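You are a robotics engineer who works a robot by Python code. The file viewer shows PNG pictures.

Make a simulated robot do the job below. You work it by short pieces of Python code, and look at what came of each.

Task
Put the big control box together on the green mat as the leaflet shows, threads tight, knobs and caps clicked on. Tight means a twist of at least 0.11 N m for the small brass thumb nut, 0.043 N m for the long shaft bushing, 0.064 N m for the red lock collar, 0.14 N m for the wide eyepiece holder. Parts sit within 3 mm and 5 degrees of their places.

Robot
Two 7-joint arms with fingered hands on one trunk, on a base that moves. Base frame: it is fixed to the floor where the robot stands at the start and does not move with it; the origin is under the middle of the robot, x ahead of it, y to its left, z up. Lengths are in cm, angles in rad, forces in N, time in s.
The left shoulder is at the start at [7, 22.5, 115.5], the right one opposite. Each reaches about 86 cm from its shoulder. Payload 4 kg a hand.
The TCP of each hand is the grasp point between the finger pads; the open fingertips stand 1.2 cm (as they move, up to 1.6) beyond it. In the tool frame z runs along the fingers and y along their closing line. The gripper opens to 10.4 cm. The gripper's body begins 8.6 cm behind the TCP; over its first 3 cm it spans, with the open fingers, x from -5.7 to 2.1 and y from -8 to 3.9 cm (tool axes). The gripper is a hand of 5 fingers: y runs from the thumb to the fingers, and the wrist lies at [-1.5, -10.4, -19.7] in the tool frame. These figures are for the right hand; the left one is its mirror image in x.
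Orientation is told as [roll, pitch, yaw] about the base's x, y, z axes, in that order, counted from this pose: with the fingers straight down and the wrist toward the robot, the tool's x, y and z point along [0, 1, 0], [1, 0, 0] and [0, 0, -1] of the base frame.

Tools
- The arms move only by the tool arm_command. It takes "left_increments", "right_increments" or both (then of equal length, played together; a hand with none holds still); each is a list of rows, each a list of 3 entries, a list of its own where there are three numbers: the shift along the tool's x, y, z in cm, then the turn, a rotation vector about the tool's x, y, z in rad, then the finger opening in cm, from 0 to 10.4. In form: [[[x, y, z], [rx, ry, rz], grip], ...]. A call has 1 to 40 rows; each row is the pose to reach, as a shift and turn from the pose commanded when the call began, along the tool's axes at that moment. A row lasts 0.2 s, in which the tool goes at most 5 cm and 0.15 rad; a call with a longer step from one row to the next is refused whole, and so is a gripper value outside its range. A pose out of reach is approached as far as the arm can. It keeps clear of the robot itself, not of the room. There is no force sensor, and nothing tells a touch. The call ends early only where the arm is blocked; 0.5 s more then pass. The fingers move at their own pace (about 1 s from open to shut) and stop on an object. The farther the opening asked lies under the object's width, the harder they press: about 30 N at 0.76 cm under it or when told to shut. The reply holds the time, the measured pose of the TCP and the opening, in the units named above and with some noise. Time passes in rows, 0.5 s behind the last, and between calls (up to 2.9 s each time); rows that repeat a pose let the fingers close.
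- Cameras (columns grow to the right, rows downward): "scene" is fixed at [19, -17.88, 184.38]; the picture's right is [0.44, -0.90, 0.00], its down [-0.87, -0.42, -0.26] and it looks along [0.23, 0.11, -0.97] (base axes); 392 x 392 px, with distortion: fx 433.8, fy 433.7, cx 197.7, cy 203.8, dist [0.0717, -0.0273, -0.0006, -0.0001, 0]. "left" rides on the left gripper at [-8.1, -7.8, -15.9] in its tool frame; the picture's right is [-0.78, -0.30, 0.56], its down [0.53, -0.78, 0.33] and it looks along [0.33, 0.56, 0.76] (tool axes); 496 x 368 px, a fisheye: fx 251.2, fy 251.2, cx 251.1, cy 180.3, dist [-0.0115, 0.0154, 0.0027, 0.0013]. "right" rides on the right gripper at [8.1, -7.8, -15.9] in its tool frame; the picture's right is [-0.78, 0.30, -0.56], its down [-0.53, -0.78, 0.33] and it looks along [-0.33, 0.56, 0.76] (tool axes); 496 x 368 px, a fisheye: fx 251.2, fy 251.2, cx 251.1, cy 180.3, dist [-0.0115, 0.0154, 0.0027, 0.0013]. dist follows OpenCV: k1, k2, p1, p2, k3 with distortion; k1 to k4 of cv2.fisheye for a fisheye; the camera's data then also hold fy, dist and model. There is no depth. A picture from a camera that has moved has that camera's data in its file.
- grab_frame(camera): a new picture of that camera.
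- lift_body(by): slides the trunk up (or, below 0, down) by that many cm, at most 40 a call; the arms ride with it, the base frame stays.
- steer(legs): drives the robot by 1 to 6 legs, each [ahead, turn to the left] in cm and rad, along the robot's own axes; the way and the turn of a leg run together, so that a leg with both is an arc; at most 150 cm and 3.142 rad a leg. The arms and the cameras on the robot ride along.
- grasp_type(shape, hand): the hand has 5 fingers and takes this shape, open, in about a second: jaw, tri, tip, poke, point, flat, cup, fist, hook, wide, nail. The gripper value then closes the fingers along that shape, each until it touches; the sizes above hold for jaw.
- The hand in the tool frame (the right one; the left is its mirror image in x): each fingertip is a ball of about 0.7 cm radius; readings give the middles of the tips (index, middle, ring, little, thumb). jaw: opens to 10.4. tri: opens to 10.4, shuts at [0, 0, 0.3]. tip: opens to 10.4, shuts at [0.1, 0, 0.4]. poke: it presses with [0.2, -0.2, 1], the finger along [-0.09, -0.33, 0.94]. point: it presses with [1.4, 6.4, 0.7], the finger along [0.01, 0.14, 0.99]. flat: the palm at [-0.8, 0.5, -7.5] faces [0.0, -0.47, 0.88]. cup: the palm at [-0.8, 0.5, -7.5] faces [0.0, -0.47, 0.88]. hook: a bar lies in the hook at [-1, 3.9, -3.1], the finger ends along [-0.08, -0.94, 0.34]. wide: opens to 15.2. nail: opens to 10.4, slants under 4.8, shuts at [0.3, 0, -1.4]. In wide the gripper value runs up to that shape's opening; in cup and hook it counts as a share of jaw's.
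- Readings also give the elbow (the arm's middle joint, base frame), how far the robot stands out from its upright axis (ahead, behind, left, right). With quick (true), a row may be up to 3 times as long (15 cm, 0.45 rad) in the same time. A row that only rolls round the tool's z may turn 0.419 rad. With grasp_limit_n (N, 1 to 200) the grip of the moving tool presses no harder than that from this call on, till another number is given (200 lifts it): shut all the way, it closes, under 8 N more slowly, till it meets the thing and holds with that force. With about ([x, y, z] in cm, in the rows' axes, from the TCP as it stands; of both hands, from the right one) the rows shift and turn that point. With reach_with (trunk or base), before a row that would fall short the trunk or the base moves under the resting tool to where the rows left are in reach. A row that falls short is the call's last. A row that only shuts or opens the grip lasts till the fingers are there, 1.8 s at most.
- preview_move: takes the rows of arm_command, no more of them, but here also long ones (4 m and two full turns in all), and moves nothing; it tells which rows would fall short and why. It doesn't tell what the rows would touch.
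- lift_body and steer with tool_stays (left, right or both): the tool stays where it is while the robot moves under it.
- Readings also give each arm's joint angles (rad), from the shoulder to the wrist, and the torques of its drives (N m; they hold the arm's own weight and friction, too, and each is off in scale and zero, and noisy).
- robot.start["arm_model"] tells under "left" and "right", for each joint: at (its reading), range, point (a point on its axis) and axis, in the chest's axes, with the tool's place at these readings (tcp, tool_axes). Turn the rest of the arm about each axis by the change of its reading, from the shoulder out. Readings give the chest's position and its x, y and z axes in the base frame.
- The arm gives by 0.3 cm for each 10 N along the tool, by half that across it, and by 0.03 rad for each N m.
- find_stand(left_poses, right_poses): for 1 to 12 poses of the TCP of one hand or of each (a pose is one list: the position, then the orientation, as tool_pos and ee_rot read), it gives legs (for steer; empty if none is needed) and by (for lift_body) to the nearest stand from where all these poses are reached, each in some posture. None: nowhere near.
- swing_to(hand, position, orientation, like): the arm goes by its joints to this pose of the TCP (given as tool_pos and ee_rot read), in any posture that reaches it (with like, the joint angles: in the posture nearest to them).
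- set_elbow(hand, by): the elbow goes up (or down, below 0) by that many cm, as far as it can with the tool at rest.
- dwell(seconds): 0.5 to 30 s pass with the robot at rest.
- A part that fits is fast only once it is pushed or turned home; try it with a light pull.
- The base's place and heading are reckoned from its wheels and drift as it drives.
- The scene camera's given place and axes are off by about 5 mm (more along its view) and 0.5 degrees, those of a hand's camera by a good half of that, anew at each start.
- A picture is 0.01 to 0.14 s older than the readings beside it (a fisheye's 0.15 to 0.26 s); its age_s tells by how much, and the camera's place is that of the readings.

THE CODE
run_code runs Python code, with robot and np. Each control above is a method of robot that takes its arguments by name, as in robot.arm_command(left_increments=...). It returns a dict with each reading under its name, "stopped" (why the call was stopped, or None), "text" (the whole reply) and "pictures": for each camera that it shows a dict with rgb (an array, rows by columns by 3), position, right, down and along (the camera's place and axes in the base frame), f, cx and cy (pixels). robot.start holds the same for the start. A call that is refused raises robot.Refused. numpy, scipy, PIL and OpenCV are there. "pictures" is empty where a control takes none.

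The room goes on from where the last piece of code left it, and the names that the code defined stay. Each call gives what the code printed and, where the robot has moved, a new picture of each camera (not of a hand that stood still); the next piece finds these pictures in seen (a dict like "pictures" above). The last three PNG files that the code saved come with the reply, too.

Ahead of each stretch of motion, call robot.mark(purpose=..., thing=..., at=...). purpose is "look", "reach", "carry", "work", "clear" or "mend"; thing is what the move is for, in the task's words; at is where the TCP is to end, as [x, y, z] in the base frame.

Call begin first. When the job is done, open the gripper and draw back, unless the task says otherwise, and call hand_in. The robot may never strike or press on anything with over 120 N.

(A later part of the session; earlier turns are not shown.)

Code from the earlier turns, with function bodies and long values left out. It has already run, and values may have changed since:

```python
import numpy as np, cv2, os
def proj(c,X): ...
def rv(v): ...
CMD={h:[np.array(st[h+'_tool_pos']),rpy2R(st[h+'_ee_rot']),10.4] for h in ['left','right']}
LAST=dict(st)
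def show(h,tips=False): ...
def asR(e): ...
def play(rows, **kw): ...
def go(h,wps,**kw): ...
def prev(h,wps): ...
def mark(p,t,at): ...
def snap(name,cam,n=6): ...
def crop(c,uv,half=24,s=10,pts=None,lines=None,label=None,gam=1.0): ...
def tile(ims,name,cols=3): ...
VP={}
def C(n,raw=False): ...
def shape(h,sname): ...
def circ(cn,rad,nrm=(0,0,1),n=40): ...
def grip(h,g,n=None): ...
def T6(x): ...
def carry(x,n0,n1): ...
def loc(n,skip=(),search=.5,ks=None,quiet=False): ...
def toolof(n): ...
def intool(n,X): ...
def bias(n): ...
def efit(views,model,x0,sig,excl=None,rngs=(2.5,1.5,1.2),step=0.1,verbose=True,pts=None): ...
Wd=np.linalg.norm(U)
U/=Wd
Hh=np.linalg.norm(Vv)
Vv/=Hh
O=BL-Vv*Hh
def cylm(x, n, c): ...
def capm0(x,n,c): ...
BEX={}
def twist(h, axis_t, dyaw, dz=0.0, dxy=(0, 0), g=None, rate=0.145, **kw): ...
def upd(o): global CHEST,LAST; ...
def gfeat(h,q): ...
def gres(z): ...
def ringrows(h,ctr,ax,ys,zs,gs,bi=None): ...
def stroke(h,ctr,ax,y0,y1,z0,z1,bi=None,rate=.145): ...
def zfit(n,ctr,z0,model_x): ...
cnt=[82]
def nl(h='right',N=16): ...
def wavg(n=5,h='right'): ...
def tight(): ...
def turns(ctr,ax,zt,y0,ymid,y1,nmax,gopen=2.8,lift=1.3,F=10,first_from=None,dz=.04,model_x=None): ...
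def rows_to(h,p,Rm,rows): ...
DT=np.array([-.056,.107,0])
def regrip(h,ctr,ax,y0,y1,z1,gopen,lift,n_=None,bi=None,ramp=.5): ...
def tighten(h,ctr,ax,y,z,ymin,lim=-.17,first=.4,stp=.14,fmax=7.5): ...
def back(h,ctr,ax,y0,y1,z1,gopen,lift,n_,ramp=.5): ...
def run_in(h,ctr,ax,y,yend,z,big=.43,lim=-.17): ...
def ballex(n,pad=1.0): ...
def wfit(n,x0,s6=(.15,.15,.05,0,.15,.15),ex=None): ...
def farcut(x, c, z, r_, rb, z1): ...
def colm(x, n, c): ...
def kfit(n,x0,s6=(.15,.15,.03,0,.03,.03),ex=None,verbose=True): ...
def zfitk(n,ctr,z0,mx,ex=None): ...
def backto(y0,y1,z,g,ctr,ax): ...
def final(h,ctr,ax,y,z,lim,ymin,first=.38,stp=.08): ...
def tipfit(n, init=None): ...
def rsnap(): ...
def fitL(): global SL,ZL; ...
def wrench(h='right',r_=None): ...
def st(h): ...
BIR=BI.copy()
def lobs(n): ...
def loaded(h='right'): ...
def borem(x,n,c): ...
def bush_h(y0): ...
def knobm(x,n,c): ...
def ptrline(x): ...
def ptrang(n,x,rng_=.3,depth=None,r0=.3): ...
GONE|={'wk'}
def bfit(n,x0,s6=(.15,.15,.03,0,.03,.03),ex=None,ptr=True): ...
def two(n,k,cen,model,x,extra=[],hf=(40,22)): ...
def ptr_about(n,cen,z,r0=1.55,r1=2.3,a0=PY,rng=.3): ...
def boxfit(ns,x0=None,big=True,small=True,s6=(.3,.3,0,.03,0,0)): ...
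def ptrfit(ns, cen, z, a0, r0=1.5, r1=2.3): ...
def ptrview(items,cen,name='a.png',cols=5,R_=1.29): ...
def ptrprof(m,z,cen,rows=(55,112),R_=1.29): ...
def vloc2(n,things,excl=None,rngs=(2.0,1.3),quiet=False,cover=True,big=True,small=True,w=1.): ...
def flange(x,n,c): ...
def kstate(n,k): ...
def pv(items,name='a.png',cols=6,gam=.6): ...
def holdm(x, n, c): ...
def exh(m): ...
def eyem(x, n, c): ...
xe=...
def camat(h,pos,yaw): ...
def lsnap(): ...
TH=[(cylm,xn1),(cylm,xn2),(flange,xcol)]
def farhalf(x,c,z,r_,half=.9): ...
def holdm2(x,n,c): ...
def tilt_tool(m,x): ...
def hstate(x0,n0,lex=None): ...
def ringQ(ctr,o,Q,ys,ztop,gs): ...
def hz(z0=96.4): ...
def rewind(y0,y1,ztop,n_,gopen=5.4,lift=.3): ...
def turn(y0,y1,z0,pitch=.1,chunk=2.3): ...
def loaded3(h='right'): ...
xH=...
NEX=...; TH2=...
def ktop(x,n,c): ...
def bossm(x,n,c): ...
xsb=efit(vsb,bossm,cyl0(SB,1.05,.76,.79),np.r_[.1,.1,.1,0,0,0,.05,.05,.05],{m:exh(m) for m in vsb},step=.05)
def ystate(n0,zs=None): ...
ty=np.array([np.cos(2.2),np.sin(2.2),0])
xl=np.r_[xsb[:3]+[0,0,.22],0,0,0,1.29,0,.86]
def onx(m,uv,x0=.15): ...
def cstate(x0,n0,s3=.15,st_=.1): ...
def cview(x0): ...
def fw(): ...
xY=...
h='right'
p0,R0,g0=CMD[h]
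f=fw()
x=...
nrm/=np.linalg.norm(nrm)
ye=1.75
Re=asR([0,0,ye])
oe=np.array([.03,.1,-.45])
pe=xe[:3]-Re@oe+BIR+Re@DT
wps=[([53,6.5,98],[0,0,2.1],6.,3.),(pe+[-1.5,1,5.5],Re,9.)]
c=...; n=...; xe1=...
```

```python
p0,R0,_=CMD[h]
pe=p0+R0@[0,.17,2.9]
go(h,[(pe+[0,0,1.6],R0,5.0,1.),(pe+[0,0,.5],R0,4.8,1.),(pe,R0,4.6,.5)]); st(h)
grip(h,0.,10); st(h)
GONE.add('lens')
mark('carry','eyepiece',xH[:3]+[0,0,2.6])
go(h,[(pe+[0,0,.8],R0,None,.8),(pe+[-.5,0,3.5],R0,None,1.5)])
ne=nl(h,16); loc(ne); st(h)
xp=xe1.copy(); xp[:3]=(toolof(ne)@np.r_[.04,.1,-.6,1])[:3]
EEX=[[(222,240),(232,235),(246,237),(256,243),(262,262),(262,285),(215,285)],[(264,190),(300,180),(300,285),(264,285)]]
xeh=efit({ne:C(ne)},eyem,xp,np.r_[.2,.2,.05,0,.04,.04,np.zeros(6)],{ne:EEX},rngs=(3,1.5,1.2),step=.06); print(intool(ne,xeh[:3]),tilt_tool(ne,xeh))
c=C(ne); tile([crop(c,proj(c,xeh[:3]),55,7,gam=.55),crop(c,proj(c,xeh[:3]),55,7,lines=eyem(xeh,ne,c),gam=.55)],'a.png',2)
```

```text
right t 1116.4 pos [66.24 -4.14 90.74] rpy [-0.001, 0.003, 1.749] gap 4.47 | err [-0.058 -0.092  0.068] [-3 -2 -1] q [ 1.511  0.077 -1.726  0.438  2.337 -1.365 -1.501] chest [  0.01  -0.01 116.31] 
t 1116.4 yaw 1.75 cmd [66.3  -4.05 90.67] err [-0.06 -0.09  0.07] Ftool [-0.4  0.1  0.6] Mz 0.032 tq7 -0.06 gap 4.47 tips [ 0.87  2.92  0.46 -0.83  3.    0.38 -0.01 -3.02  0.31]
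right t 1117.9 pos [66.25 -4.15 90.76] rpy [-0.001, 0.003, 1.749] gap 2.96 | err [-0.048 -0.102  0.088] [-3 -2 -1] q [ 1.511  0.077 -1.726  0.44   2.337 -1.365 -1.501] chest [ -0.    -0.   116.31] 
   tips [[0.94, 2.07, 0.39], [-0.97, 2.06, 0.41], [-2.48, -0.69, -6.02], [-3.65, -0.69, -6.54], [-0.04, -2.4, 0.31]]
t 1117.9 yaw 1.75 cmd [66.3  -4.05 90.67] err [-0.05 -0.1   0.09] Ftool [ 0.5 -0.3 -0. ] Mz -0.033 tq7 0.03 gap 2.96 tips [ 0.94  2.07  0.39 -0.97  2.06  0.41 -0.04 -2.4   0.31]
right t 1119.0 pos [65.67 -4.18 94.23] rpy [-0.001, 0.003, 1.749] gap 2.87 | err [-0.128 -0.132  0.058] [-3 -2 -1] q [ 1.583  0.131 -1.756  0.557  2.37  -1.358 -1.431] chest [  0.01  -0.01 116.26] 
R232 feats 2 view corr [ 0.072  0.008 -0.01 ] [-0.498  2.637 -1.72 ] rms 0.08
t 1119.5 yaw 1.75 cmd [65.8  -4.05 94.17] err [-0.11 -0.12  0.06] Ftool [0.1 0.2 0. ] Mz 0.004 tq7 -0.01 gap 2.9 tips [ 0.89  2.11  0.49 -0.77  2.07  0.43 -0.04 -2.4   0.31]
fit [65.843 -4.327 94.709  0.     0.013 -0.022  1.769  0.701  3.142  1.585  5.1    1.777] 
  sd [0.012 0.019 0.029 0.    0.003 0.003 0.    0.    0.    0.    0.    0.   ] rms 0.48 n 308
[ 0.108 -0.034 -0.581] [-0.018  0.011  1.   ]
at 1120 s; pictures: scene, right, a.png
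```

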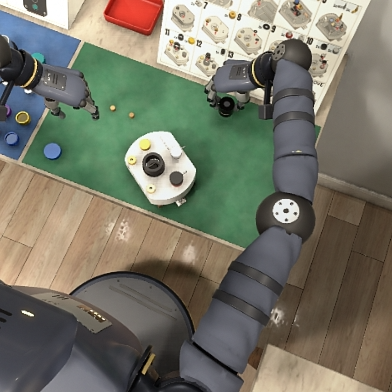

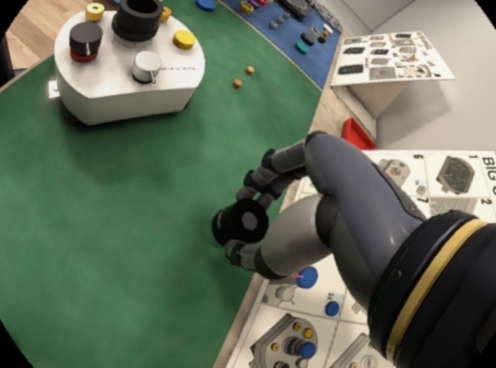

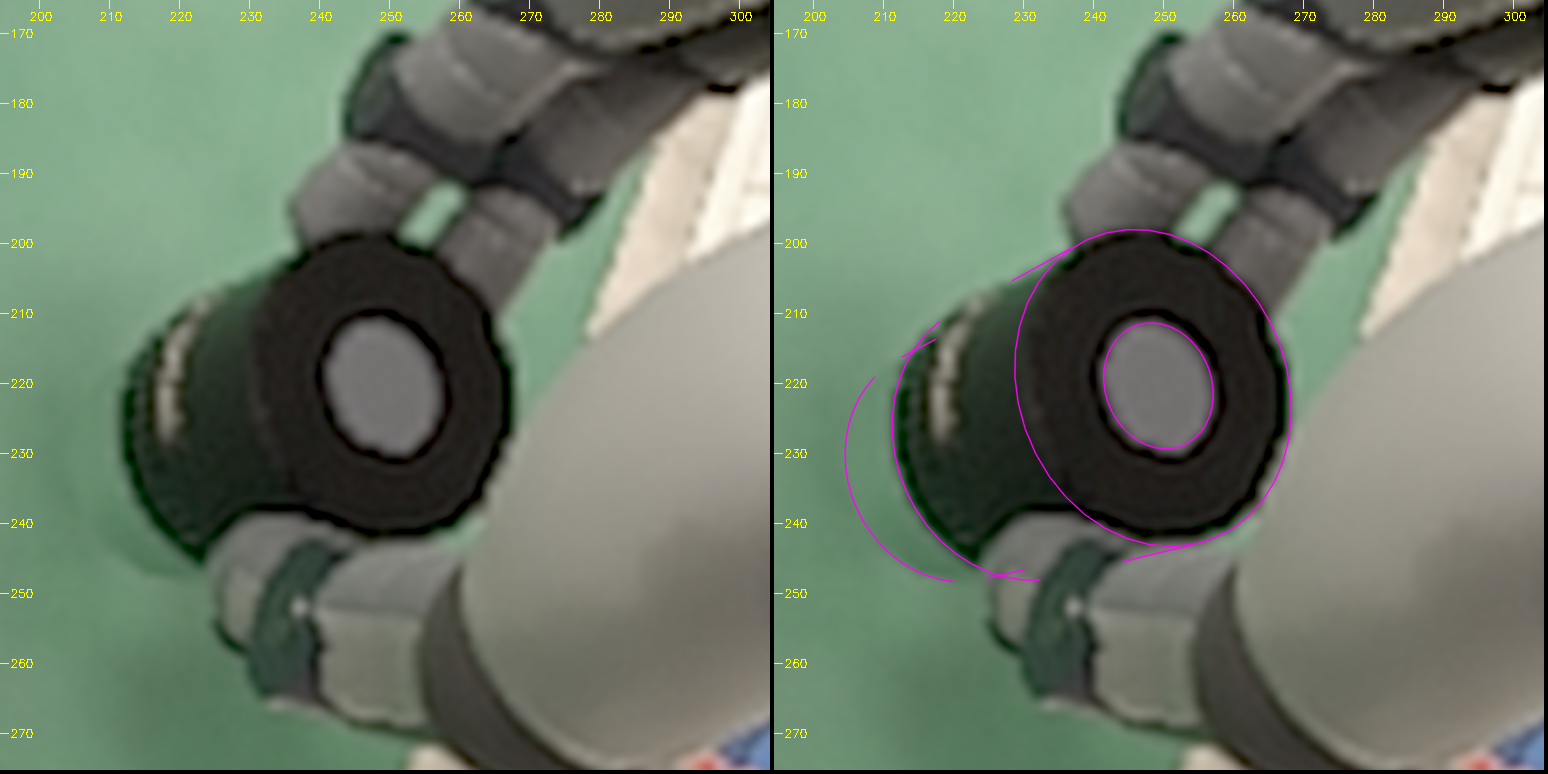

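```python
HC=np.array([45.35,4.0,96.265])
ye=3.5; Re=asR([0,0,ye]); ob=np.array([.02,.02,4.52])
pt=HC+[0,0,.9]-Re@ob+BIR+Re@DT+[-.04,0,0]; print(pt)
wps=[([62,-3,98.5],[0,0,2.1],None,2.2),([54,.5,102],[0,0,2.8],None,2.2),(pt+[1.2,-.4,1.1],[0,0,3.4],None,2.2),(pt+[0,0,.6],Re,None,1.),(pt,Re,None,.5)]
EX3=[[(203,225),(210,205),(230,190),(238,170),(300,160),(300,290),(215,290),(205,250)]]
def estate(x0,n0,s3=.1,st_=.02,hf=(50,36)):
    m=nl(h,16); VP[m]=np.zeros(6); loc(m); vloc2(m,TH[:2]+[(cylm,xY),(holdm,xH)],EX3,big=False,small=False,rngs=(4,3,2,1.3)); print('bias',bias(m)); st(h)
    k=lsnap(); loc(k); vloc2(k,TH[:2]+[(cylm,xY),(lambda x,q,c:holdm(x,q,c)[2:],xH)],[[(220,0),(320,0),(320,48),(240,60)]],big=False,small=False)
    xp=carry(x0,n0,m); print('carried top',xp[:3]-xH[:3],'bottom',T6(xp)([0,0,-5.1])-xH[:3])
    x=efit({m:C(m)},eyem,xp,np.r_[s3,s3,.03,0,st_,st_,np.zeros(6)],{m:EEX},rngs=(2,1.5,1.2),step=.06,verbose=False); print('R: top',x[:3]-xH[:3],'bottom',T6(x)([0,0,-5.1])-xH[:3],x[4:6],'tool',intool(m,x[:3]))
    x=efit({m:C(m),k:C(k)},eyem,x,np.r_[s3,s3,s3,0,st_,st_,np.zeros(6)],{m:EEX},rngs=(2,1.5,1.2),step=.06,verbose=False); print('RL: top',x[:3]-xH[:3],'bottom',T6(x)([0,0,-5.1])-xH[:3],x[4:6])
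    two(m,k,xH[:3]+[0,0,2.],eyem,x,[(circ(xH[:3],1.597),1),(circ(xH[:3],2.232),1)],hf=hf); return x,m,k
if prev(h,wps+[(pt+[0,0,-3.5],Re,None)]):
    go(h,wps)
    x_,n,k=estate(xeh,ne)
```

```text
[ 45.067   4.101 101.645]
preview right every row is in reach
right t 1123.5 pos [ 44.97   4.12 101.58] rpy [-0.002, -0.001, -2.784] gap 2.86 | err [-0.097  0.019 -0.065] [ 2  2 -1] q [ 1.761 -0.077 -1.705  1.068  2.285 -1.984 -2.278] chest [  0.03   0.05 116.02] 
R233 no feats
R233 vloc2 281 401 0 [ 0.026  0.111 -0.049] [-2.893  1.488  0.75 ] rms 0.34
bias [-0.322  0.013  0.122]
t 1124.0 yaw -2.78 cmd [ 45.07   4.1  101.64] err [-0.1   0.03 -0.06] Ftool [ 0.1  0.1 -0.9] Mz -0.018 tq7 0.02 gap 2.85 tips [ 0.89  2.02  0.37 -0.85  1.99  0.39 -0.04 -2.4   0.31]
L233l feats 19 view corr [ 0.014  0.033 -0.03 ] [-1.382 -1.064  1.573] rms 0.21
L233l vloc2 279 494 19 [ 0.133  0.117 -0.237] [-1.987 -1.497  2.3  ] rms 0.4
carried top [0.079 0.025 5.838] bottom [-0.005  0.102  0.739]
R: top [0.025 0.102 5.81 ] bottom [-0.012  0.147  0.711] [ 0.006 -0.01 ] tool [ 0.018 -0.011 -0.553]
RL: top [-0.028  0.106  5.745] bottom [-0.038  0.156  0.646] [ 0.   -0.01]
at 1124 s; pictures: scene, right, a.png
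```

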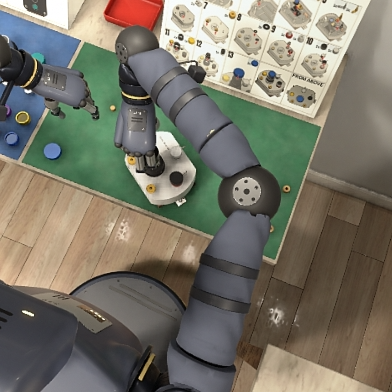

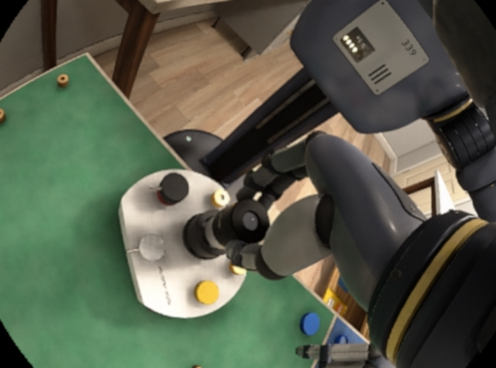

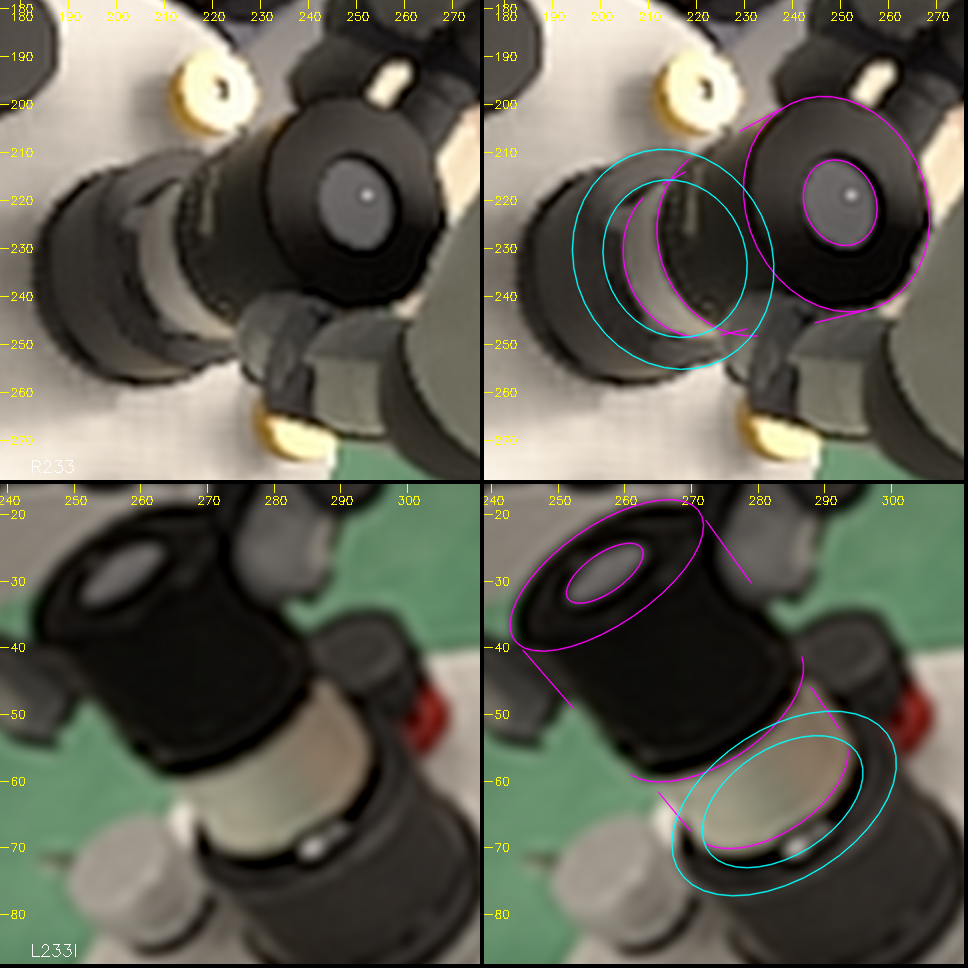

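```python
p0,R0,_=CMD[h]; xe2,ne2=x_.copy(),n; xe2[2]+=.04
pt=p0+[.02,-.13,-.55]
go(h,[(pt+[0,0,.27],R0,None),(pt,R0,None,.15)])
x_,n,k=estate(xe2,ne2)
```

```text
right t 1124.9 pos [ 45.     3.96 100.98] rpy [-0.002, -0.001, -2.784] gap 2.85 | err [-0.087 -0.011 -0.115] [ 2  2 -1] q [ 1.752 -0.07  -1.707  1.075  2.276 -1.977 -2.279] chest [  0.03   0.06 116.02] 
R234 no feats
R234 vloc2 282 361 0 [ 0.047  0.017 -0.095] [-1.052  1.81  -0.957] rms 0.32
bias [-0.337  0.058  0.087]
t 1125.4 yaw -2.78 cmd [ 45.09   3.97 101.1 ] err [-0.08 -0.02 -0.11] Ftool [ 0.2 -0.3 -1.1] Mz 0.023 tq7 -0.03 gap 2.85 tips [ 0.89  2.02  0.37 -0.85  1.99  0.39 -0.04 -2.4   0.31]
L234l feats 19 view corr [ 0.015  0.034 -0.03 ] [-1.305 -1.04   1.51 ] rms 0.21
L234l vloc2 277 483 19 [ 0.133  0.122 -0.229] [-1.782 -1.485  2.252] rms 0.38
carried top [ 0.008 -0.069  5.271] bottom [-0.004 -0.017  0.172]
R: top [ 0.028 -0.063  5.242] bottom [0.015 0.018 0.142] [-0.    -0.016] tool [-0.004  0.017 -0.498]
RL: top [ 0.009 -0.068  5.229] bottom [0.005 0.026 0.13 ] [-0.002 -0.018]
at 1125 s; pictures: scene, right, a.png
```

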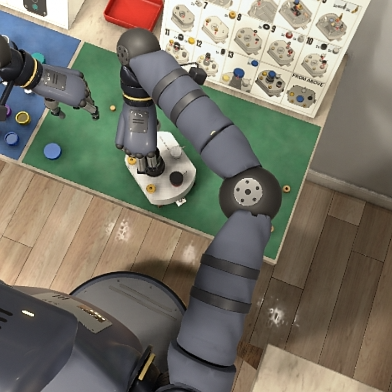

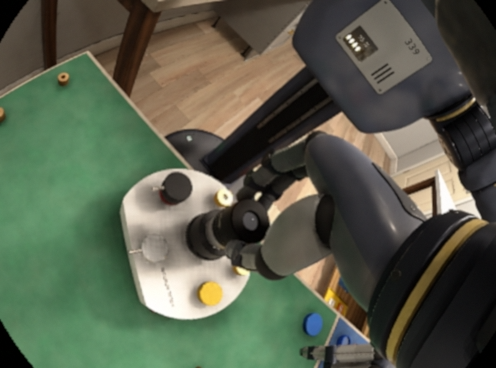

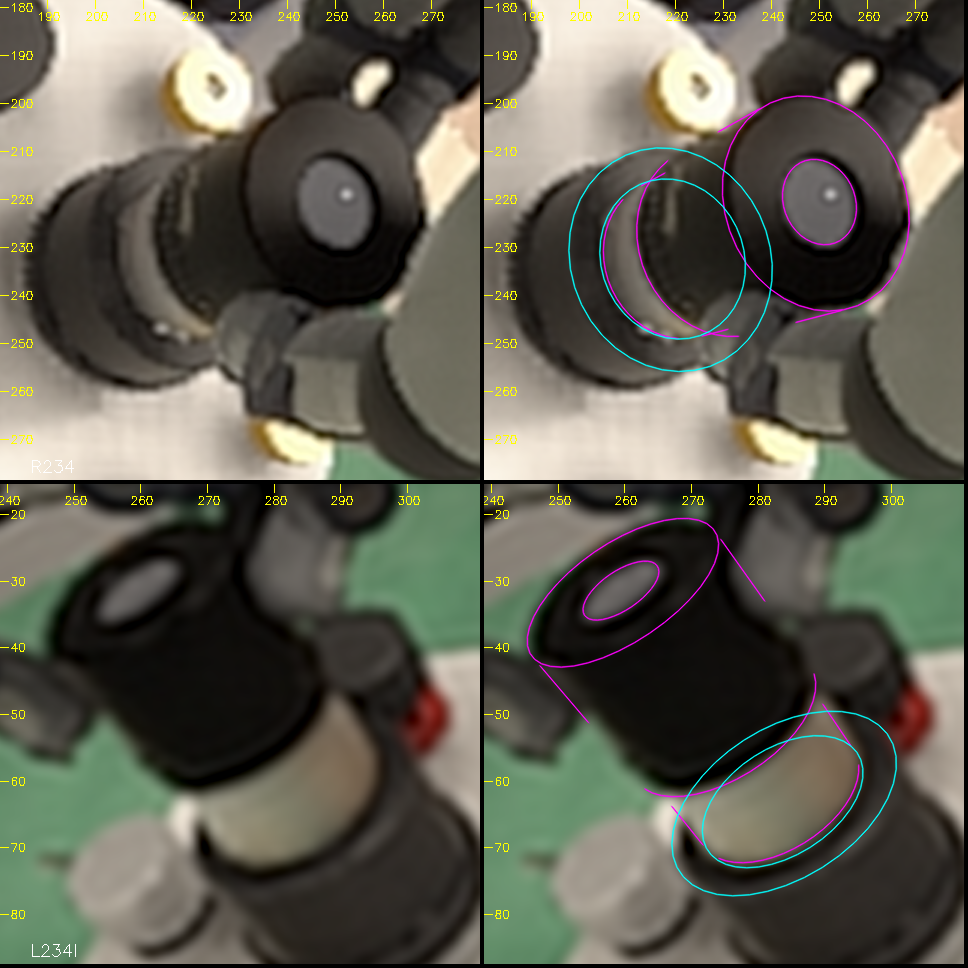

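```python
p0,R0,_=CMD[h]; xe2,ne2=x_.copy(),n
mark('work','eyepiece',p0+[0,0,-2.2])
go(h,[(p0+[0,0,-.42],R0,None,.11)]); st(h); wavg(2,h)
x_,n,k=estate(xe2,ne2)
```

```text
right t 1126.4 pos [ 45.06   4.04 100.89] rpy [0.0, -0.001, -2.784] gap 2.89 | err [-0.027  0.069  0.215] [ 0  1 -1] q [ 1.747 -0.07  -1.707  1.077  2.272 -1.976 -2.279] chest [ -0.01   0.05 116.03] 
t 1126.4 yaw -2.78 cmd [ 45.09   3.97 100.68] err [-0.03  0.07  0.22] Ftool [-0.   0.5  4.9] Mz 0.103 tq7 -0.11 gap 2.89 tips [ 0.89  2.02  0.37 -0.85  1.99  0.39 -0.04 -2.4   0.31]
W [-0.49  -0.337 -4.683 -0.008 -0.001 -0.026] sd [0.036 0.031 0.051 0.007 0.005 0.019]
R235 no feats
R235 vloc2 283 359 0 [-0.08   0.121  0.102] [-2.805 -0.505  0.744] rms 0.35
bias [-0.28   0.026 -0.195]
t 1127.9 yaw -2.78 cmd [ 45.09   3.97 100.68] err [-0.03  0.08  0.23] Ftool [0.2 0.4 4.2] Mz -0.000 tq7 -0.05 gap 2.89 tips [ 0.89  2.02  0.37 -0.96  2.01  0.27 -0.04 -2.4   0.31]
L235l feats 19 view corr [ 0.015  0.035 -0.032] [-1.344 -1.116  1.526] rms 0.21
L235l vloc2 275 503 19 [ 0.134  0.122 -0.232] [-1.825 -1.564  2.235] rms 0.4
carried top [-0.048 -0.035  5.091] bottom [-0.047  0.058 -0.008]
R: top [-0.049 -0.001  5.096] bottom [-0.103 -0.037 -0.003] [0.012 0.005] tool [-0.039  0.025 -0.491]
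RL: top [-0.041 -0.011  5.124] bottom [-0.094 -0.034  0.024] [0.011 0.003]
at 1128 s; pictures: scene, a.png
```

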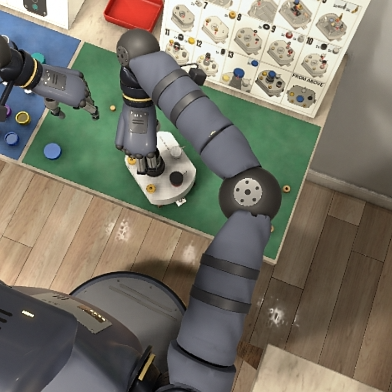

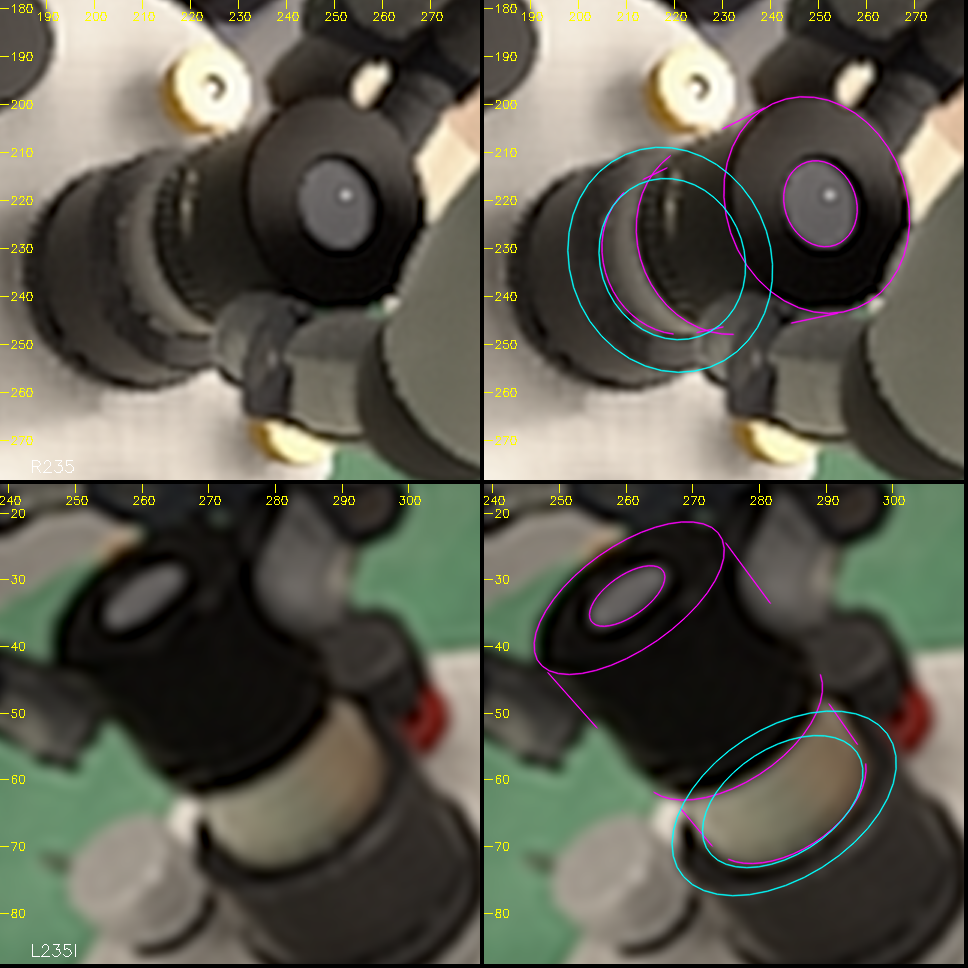

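```python
p0,R0,_=CMD[h]
mark('mend','eyepiece',p0+[.13,.08,0])
go(h,[(p0+[.02,.01,.2],R0,None),(p0+[.08,.05,.2],R0,None),(p0+[.13,.08,.18],R0,None),(p0+[.13,.08,-.05],R0,None,.12)]); st(h); wavg(2,h)
x_,n,k=estate(x_,n)
```

```text
right t 1129.0 pos [ 45.06   4.07 100.88] rpy [0.0, -0.002, -2.784] gap 2.9 | err [-0.157  0.019  0.255] [-1  2 -1] q [ 1.745 -0.073 -1.705  1.068  2.271 -1.979 -2.283] chest [ -0.1   -0.01 116.13] 
t 1129.0 yaw -2.78 cmd [ 45.22   4.05 100.62] err [-0.16  0.02  0.25] Ftool [ 1.9 -0.1  5.4] Mz 0.023 tq7 -0.02 gap 2.9 tips [ 0.89  2.02  0.37 -0.96  2.01  0.27 -0.04 -2.4   0.31]
W [ 0.613 -1.447 -4.428  0.002  0.004 -0.02 ] sd [0.105 0.117 0.031 0.001 0.001 0.001]
R236 no feats
R236 vloc2 282 352 0 [-0.047  0.026  0.078] [-0.244 -0.277  0.5  ] rms 0.33
bias [-0.238  0.067 -0.202]
t 1130.5 yaw -2.78 cmd [ 45.22   4.05 100.62] err [-0.15  0.02  0.25] Ftool [ 1.6 -0.1  4.3] Mz 0.003 tq7 -0.01 gap 2.9 tips [ 0.89  2.02  0.37 -0.96  2.01  0.27 -0.04 -2.4   0.31]
L236l feats 19 view corr [ 0.014  0.036 -0.032] [-1.376 -1.155  1.499] rms 0.21
L236l vloc2 273 499 19 [ 0.132  0.117 -0.238] [-1.967 -1.546  2.155] rms 0.39
carried top [0.048 0.028 5.08 ] bottom [-0.009  0.004 -0.02 ]
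R: top [0.035 0.064 5.075] bottom [-0.017 -0.008 -0.024] [0.013 0.012] tool [-0.064  0.02  -0.513]
RL: top [0.048 0.051 5.106] bottom [-0.016 -0.015  0.007] [0.015 0.011]
at 1130 s; pictures: scene, a.png
```

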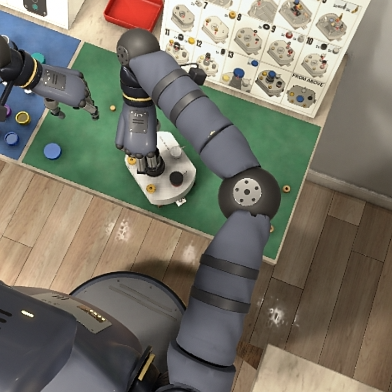

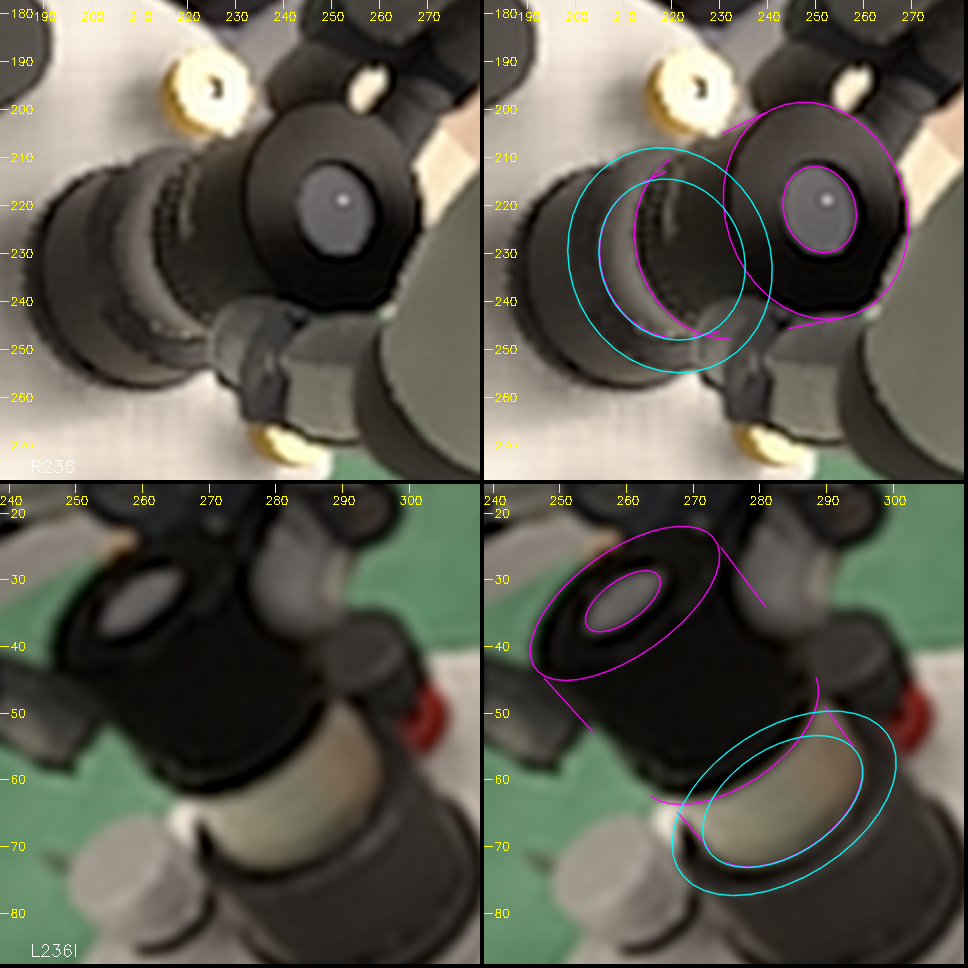

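```python
p0,R0,_=CMD[h]; ob=np.array([-.02,0,4.58]); F0=p0+R0@ob; F0[2]+=.26   # foot at first touch
def foot(dx,dy,dz,th):
    Rk=rv([-th,0,0])@R0; return (F0+[dx,dy,dz]-Rk@ob,Rk,0.)
print((foot(0,0,0,.07)[0]-foot(0,0,0,0)[0]))
rows=[foot(0,0,.05,0),foot(-.02,-.03,.12,.035),foot(-.04,-.05,.12,.07),foot(-.04,0,0,.07),foot(-.04,.1,-.06,.07),foot(-.04,.2,-.09,.07),foot(-.04,.3,-.12,.07)]
play({h:rows}); print(np.round(wrench(h)[:3],1))
rows=[foot(-.04,.3,-.17,.05),foot(-.04,.27,-.23,.03),foot(-.04,.22,-.3,.01),foot(-.04,.16,-.38,-.005)]
play({h:rows}); st(h); wavg(2,h)
x_,n,k=estate(x_,n,.15,.03)
```

```text
[ 0.    0.32 -0.01]
[0.4 0.6 0. ]
t 1133.3 yaw -2.78 cmd [ 45.18   4.19 100.5 ] err [-0.12 -0.07  0.12] Ftool [ 0.  -1.2 -0.2] Mz -0.023 tq7 -0.02 gap 3.02 tips [ 0.8   2.12  0.38 -0.87  2.    0.37 -0.04 -2.4   0.31]
W [ 0.731  0.553 -0.023 -0.014 -0.006  0.011] sd [0.142 0.07  0.268 0.002 0.003 0.004]
R237 no feats
R237 vloc2 281 344 0 [-0.05   0.07  -0.008] [-3.653  0.932  0.35 ] rms 0.32
bias [-0.229  0.099  0.013]
t 1134.8 yaw -2.78 cmd [ 45.18   4.19 100.5 ] err [-0.13 -0.05  0.11] Ftool [-0.1 -1.1 -0.3] Mz -0.012 tq7 -0.02 gap 3.03 tips [ 0.8   2.12  0.38 -0.87  2.    0.37 -0.04 -2.4   0.31]
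L237l feats 19 view corr [ 0.015  0.036 -0.033] [-1.325 -1.082  1.507] rms 0.2
L237l vloc2 270 509 19 [ 0.139  0.12  -0.23 ] [-1.835 -1.576  2.173] rms 0.41
carried top [-0.004  0.153  4.772] bottom [-0.047  0.107 -0.328]
R: top [-0.027  0.138  4.764] bottom [-0.142  0.014 -0.334] [0.027 0.02 ] tool [-0.041  0.039 -0.536]
RL: top [-0.045  0.135  4.752] bottom [-0.012  0.023 -0.346] [-0.003  0.023]
at 1135 s; pictures: scene, right, a.png
```

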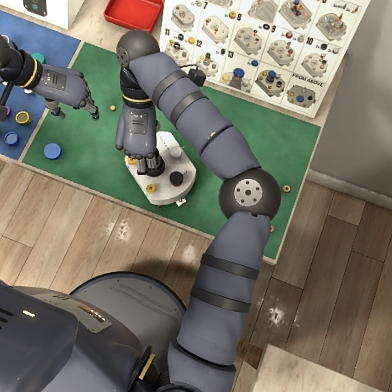

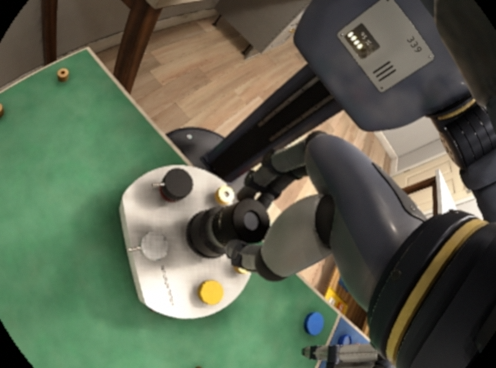

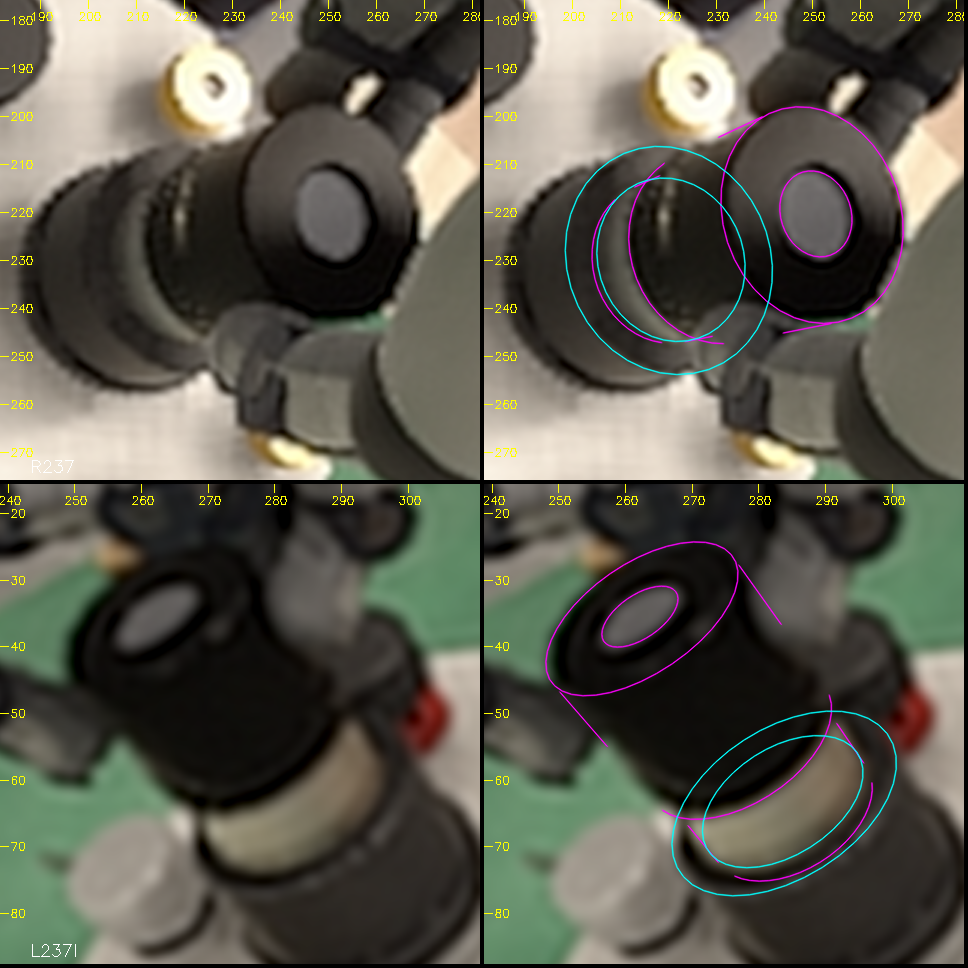

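```python
p0,R0,_=CMD[h]
mark('work','eyepiece',p0+[0,0,-1.9])
go(h,[(p0+[-.03,-.07,-.3],R0,None,.15),(p0+[-.04,-.08,-1.35],R0,None,.22)]); st(h)
w=wrench(h)
if w[2]>-6:
    go(h,[(p0+[-.04,-.08,-1.95],R0,None,.15)]); st(h)
wavg(2,h)
def eyetop(x,n,c): return eyem(x,n,c)[:3]+eyem(x,n,c)[4:6]
def estate2(x0,n0,s3=.1,st_=.02,hf=(50,36)):
    m=nl(h,16); VP[m]=np.zeros(6); loc(m); vloc2(m,TH[:2]+[(cylm,xY),(lambda x,q,c:holdm(x,q,c)[2:],xH)],EX3,big=False,small=False,rngs=(4,3,2,1.3)); print('bias',bias(m)); st(h)
    k=lsnap(); loc(k); vloc2(k,TH[:2]+[(cylm,xY),(lambda x,q,c:holdm(x,q,c)[2:],xH)],[[(220,0),(320,0),(320,48),(240,60)]],big=False,small=False)
    xp=carry(x0,n0,m); print('carried top',xp[:3]-xH[:3])
    x=efit({m:C(m),k:C(k)},eyetop,xp,np.r_[s3,s3,s3,0,st_,st_,np.zeros(6)],{m:EEX},rngs=(3,2,1.5,1.2),step=.06,verbose=False); print('RL: top',x[:3]-xH[:3],x[:3],x[4:6],intool(m,x[:3]))
    two(m,k,xH[:3]+[0,0,1.5],eyetop,x,[(circ(xH[:3],2.232),1)],hf=hf); return x,m,k
x_,n,k=estate2(x_,n)
```

```text
right t 1136.7 pos [45.05  4.04 99.19] rpy [-0.004, 0.006, -2.784] gap 3.03 | err [-0.087 -0.068  0.035] [ 1 -4 -1] q [ 1.71  -0.066 -1.696  1.084  2.232 -1.96  -2.279] chest [ -0.03   0.04 115.96] 
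t 1136.7 yaw -2.78 cmd [45.14  4.11 99.15] err [-0.09 -0.07  0.04] Ftool [ 0.8 -1.4  0.3] Mz 0.001 tq7 -0.03 gap 3.03 tips [ 0.8   2.12  0.38 -0.87  2.    0.37  0.12 -2.34  0.34]
right t 1137.6 pos [44.95  4.11 98.97] rpy [-0.004, 0.006, -2.784] gap 3.08 | err [-0.187  0.002  0.415] [ 1 -4 -1] q [ 1.705 -0.066 -1.696  1.087  2.227 -1.957 -2.278] chest [ -0.07   0.03 115.97] 
t 1137.6 yaw -2.78 cmd [45.14  4.11 98.55] err [-0.19  0.    0.42] Ftool [ 0.  -0.1  6.9] Mz -0.021 tq7 -0.06 gap 3.08 tips [ 1.    1.96  0.44 -0.91  1.99  0.24  0.09 -2.36  0.25]
W [ 0.238 -0.071 -6.03   0.012  0.006  0.024] sd [0.06  0.032 0.127 0.006 0.003 0.01 ]
R238 no feats
R238 vloc2 275 261 0 [ 0.029 -0.011  0.02 ] [-2.079  3.129 -0.543] rms 0.26
bias [-0.25   0.109 -0.332]
t 1139.1 yaw -2.78 cmd [45.14  4.11 98.55] err [-0.19  0.    0.41] Ftool [ 0.  -0.1  6. ] Mz 0.009 tq7 -0.07 gap 3.09 tips [ 1.    1.96  0.44 -0.91  1.99  0.24  0.09 -2.36  0.25]
L238l feats 19 view corr [ 0.017  0.026 -0.017] [-0.953 -0.294  0.586] rms 0.16
L238l vloc2 271 508 19 [ 0.073  0.046 -0.087] [-1.115 -0.489  0.317] rms 0.39
carried top [-0.064  0.044  3.147]
RL: top [-0.014  0.003  3.233] [45.365  3.975 99.497] [-0.021 -0.003] [ 0.012  0.025 -0.61 ]
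at 1139 s; pictures: scene, right, a.png
```

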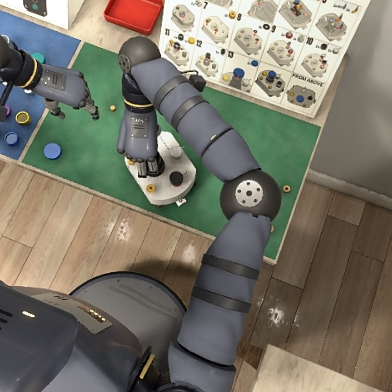

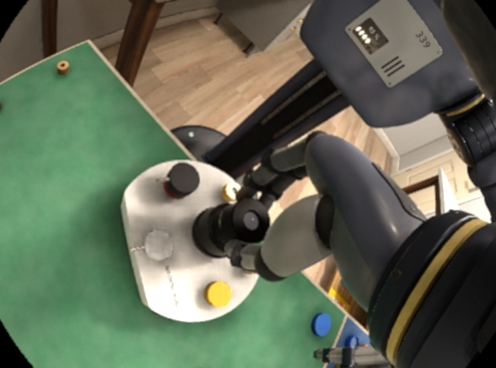

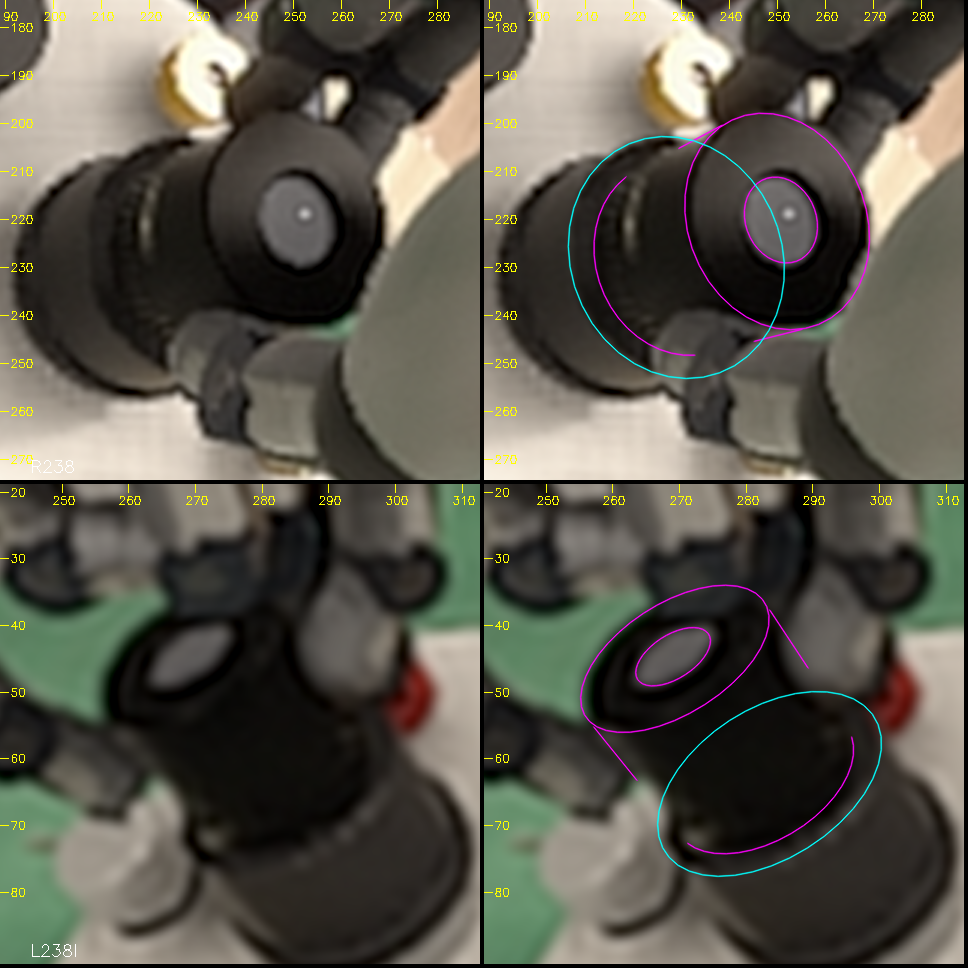

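```python
print(h, CMD[h])
show('right',True); show('left',True)
print(wrench('right'))
```

```text
right [array([45.137,  4.108, 98.555]), array([[ 0.351, -0.936,  0.   ],
       [-0.936, -0.351,  0.005],
       [-0.005, -0.002, -1.   ]]), 0.0]
right t 1139.1 pos [44.95  4.11 98.96] rpy [-0.004, 0.006, -2.784] gap 3.09 | err [-0.187  0.002  0.405] [ 1 -4 -1] q [ 1.705 -0.066 -1.695  1.089  2.227 -1.955 -2.276] chest [ -0.07   0.03 115.96] 
   tips [[1.0, 1.96, 0.44], [-0.91, 1.99, 0.24], [-2.52, -0.42, -6.59], [-3.73, -0.57, -7.14], [0.09, -2.36, 0.25]]
left t 1139.1 pos [46.95 22.93 97.98] rpy [-0.004, 0.001, -1.152] gap 5.6 | err [-0.05 -0.07 -0.02] [-1  4 -2] q [ 1.868  1.21  -1.866  1.977  1.96  -0.932 -0.508] chest [ -0.07   0.03 115.96] 
   tips [[-0.01, 3.55, 0.35], [0.86, -0.36, -4.73], [2.42, -0.72, -5.55], [3.62, -0.81, -6.09], [0.08, -3.56, 0.24]]
[ 0.103  0.059 -6.003 -0.009 -0.004  0.009]
at 1139 s; pictures: none, as the robot has not moved
```

```python
h='right'
mark('work','eyepiece',[45.14,4.11,98.25])
p0=CMD[h][0].copy()
go(h,[([p0[0],p0[1],98.25],None,None,0.15)]); print(wrench(h))
go(h,[([p0[0],p0[1],98.92],None,None,0.35)]); print(wrench(h))
go(h,[([p0[0],p0[1],99.12],None,None,0.1)]); W=wavg(3,h)
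x2,m,k=estate2(x,n)
```

```text
right t 1140.0 pos [44.93  3.95 98.83] rpy [-0.004, 0.006, -2.784] gap 3.01 | err [-0.207 -0.158  0.58 ] [ 1 -4 -1] q [ 1.702 -0.066 -1.695  1.086  2.224 -1.957 -2.279] chest [ -0.09  -0.1  115.87] 
[ -0.006   0.499 -12.725  -0.004   0.02    0.011]
right t 1140.7 pos [45.12  3.98 98.86] rpy [-0.005, 0.006, -2.785] gap 2.95 | err [-0.017 -0.128 -0.06 ] [ 2 -4 -2] q [ 1.703 -0.065 -1.691  1.089  2.224 -1.958 -2.274] chest [  0.01  -0.02 115.84] 
[ 0.876  0.256 -1.096 -0.008  0.01   0.048]
right t 1141.4 pos [44.97  4.1  99.01] rpy [-0.007, 0.004, -2.785] gap 2.94 | err [-0.167 -0.008 -0.11 ] [ 3 -1 -2] q [ 1.703 -0.065 -1.689  1.089  2.225 -1.962 -2.274] chest [  0.04  -0.02 115.85] 
W [ 1.429  0.464  4.321 -0.002 -0.005 -0.017] sd [0.14  0.036 0.025 0.009 0.007 0.026]
R239 no feats
R239 vloc2 279 260 0 [-0.024  0.034 -0.057] [-3.497  0.982 -0.63 ] rms 0.28
bias [-0.271  0.146  0.137]
t 1143.4 yaw -2.78 cmd [45.14  4.11 99.12] err [-0.17 -0.01 -0.11] Ftool [ 0.3 -1.8 -3.7] Mz -0.031 tq7 0.01 gap 2.99 tips [ 0.92  2.01  0.31 -0.91  2.01  0.38  0.   -2.44  0.31]
L239l feats 19 view corr [ 0.006  0.054 -0.029] [-2.446 -1.611  0.058] rms 0.18
L239l vloc2 272 496 19 [ 0.094  0.152 -0.178] [-2.267 -1.764  0.597] rms 0.39
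carried top [ 3.936  4.358 -3.012]
Traceback (most recent call last):
  File "code327", line 13, in estate2
    x=efit({m:C(m),k:C(k)},eyetop,xp,np.r_[s3,s3,s3,0,st_,st_,np.zeros(6)],{m:EEX},rngs=(3,2,1.5,1.2),step=.06,verbose=False); print('RL: top',x[:3]-xH[:3],x[:3],x[4:6],intool(m,x[:3]))
  File "code81", line 7, in efit
    L=model(x,n,c); idx=samp(L,step); X,Tn=at(L,idx); D[n]=(idx,)+findedges(c,X,Tn,rg,excl.get(n))
  File "code327", line 8, in eyetop
    def eyetop(x,n,c): return eyem(x,n,c)[:3]+eyem(x,n,c)[4:6]
                              ~~~~^^^^^^^
  File "code266", line 15, in eyem
    return [T(circ((0,0,0),x[6])),T(circ((0,0,0),x[7])),nearhalf(x,c,-x[8],x[11],.9),nearhalf(x,c,-x[10],x[9],.8)]+sides(x,c,-.2,-1.6,x[6])+sides(x,c,-x[8]-.8,-x[10]+.1,x[9])
                                                                           ~^^^^
IndexError: index 11 is out of bounds for axis 0 with size 9
at 1143 s; pictures: scene
```

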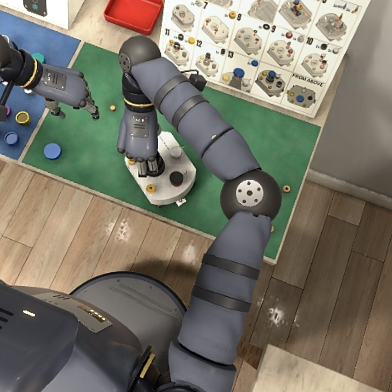

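```python
print(x_, n, k, cnt)
m='R239'; k='L239l'
xp=carry(x_,n,m); print('carried',xp[:3]-xH[:3])
x2=efit({m:C(m),k:C(k)},eyetop,xp,np.r_[.1,.1,.1,0,.02,.02,np.zeros(6)],{m:EEX},rngs=(3,2,1.5,1.2),step=.06,verbose=False); print('RL: top',x2[:3]-xH[:3],x2[:3],x2[4:6],intool(m,x2[:3]))
two(m,k,xH[:3]+[0,0,1.5],eyetop,x2,[(circ(xH[:3],2.232),1)],hf=(50,36))
```

```text
[45.365  3.975 99.497  1.747 -0.021 -0.003  1.769  0.701  3.142  1.585  5.1    1.777] R238 L238l [239]
carried [ 0.007 -0.035  3.328]
RL: top [-0.032 -0.009  3.24 ] [45.347  3.962 99.505] [-0.012  0.004] [-0.025  0.053 -0.523]
at 1143 s; pictures: a.png
```

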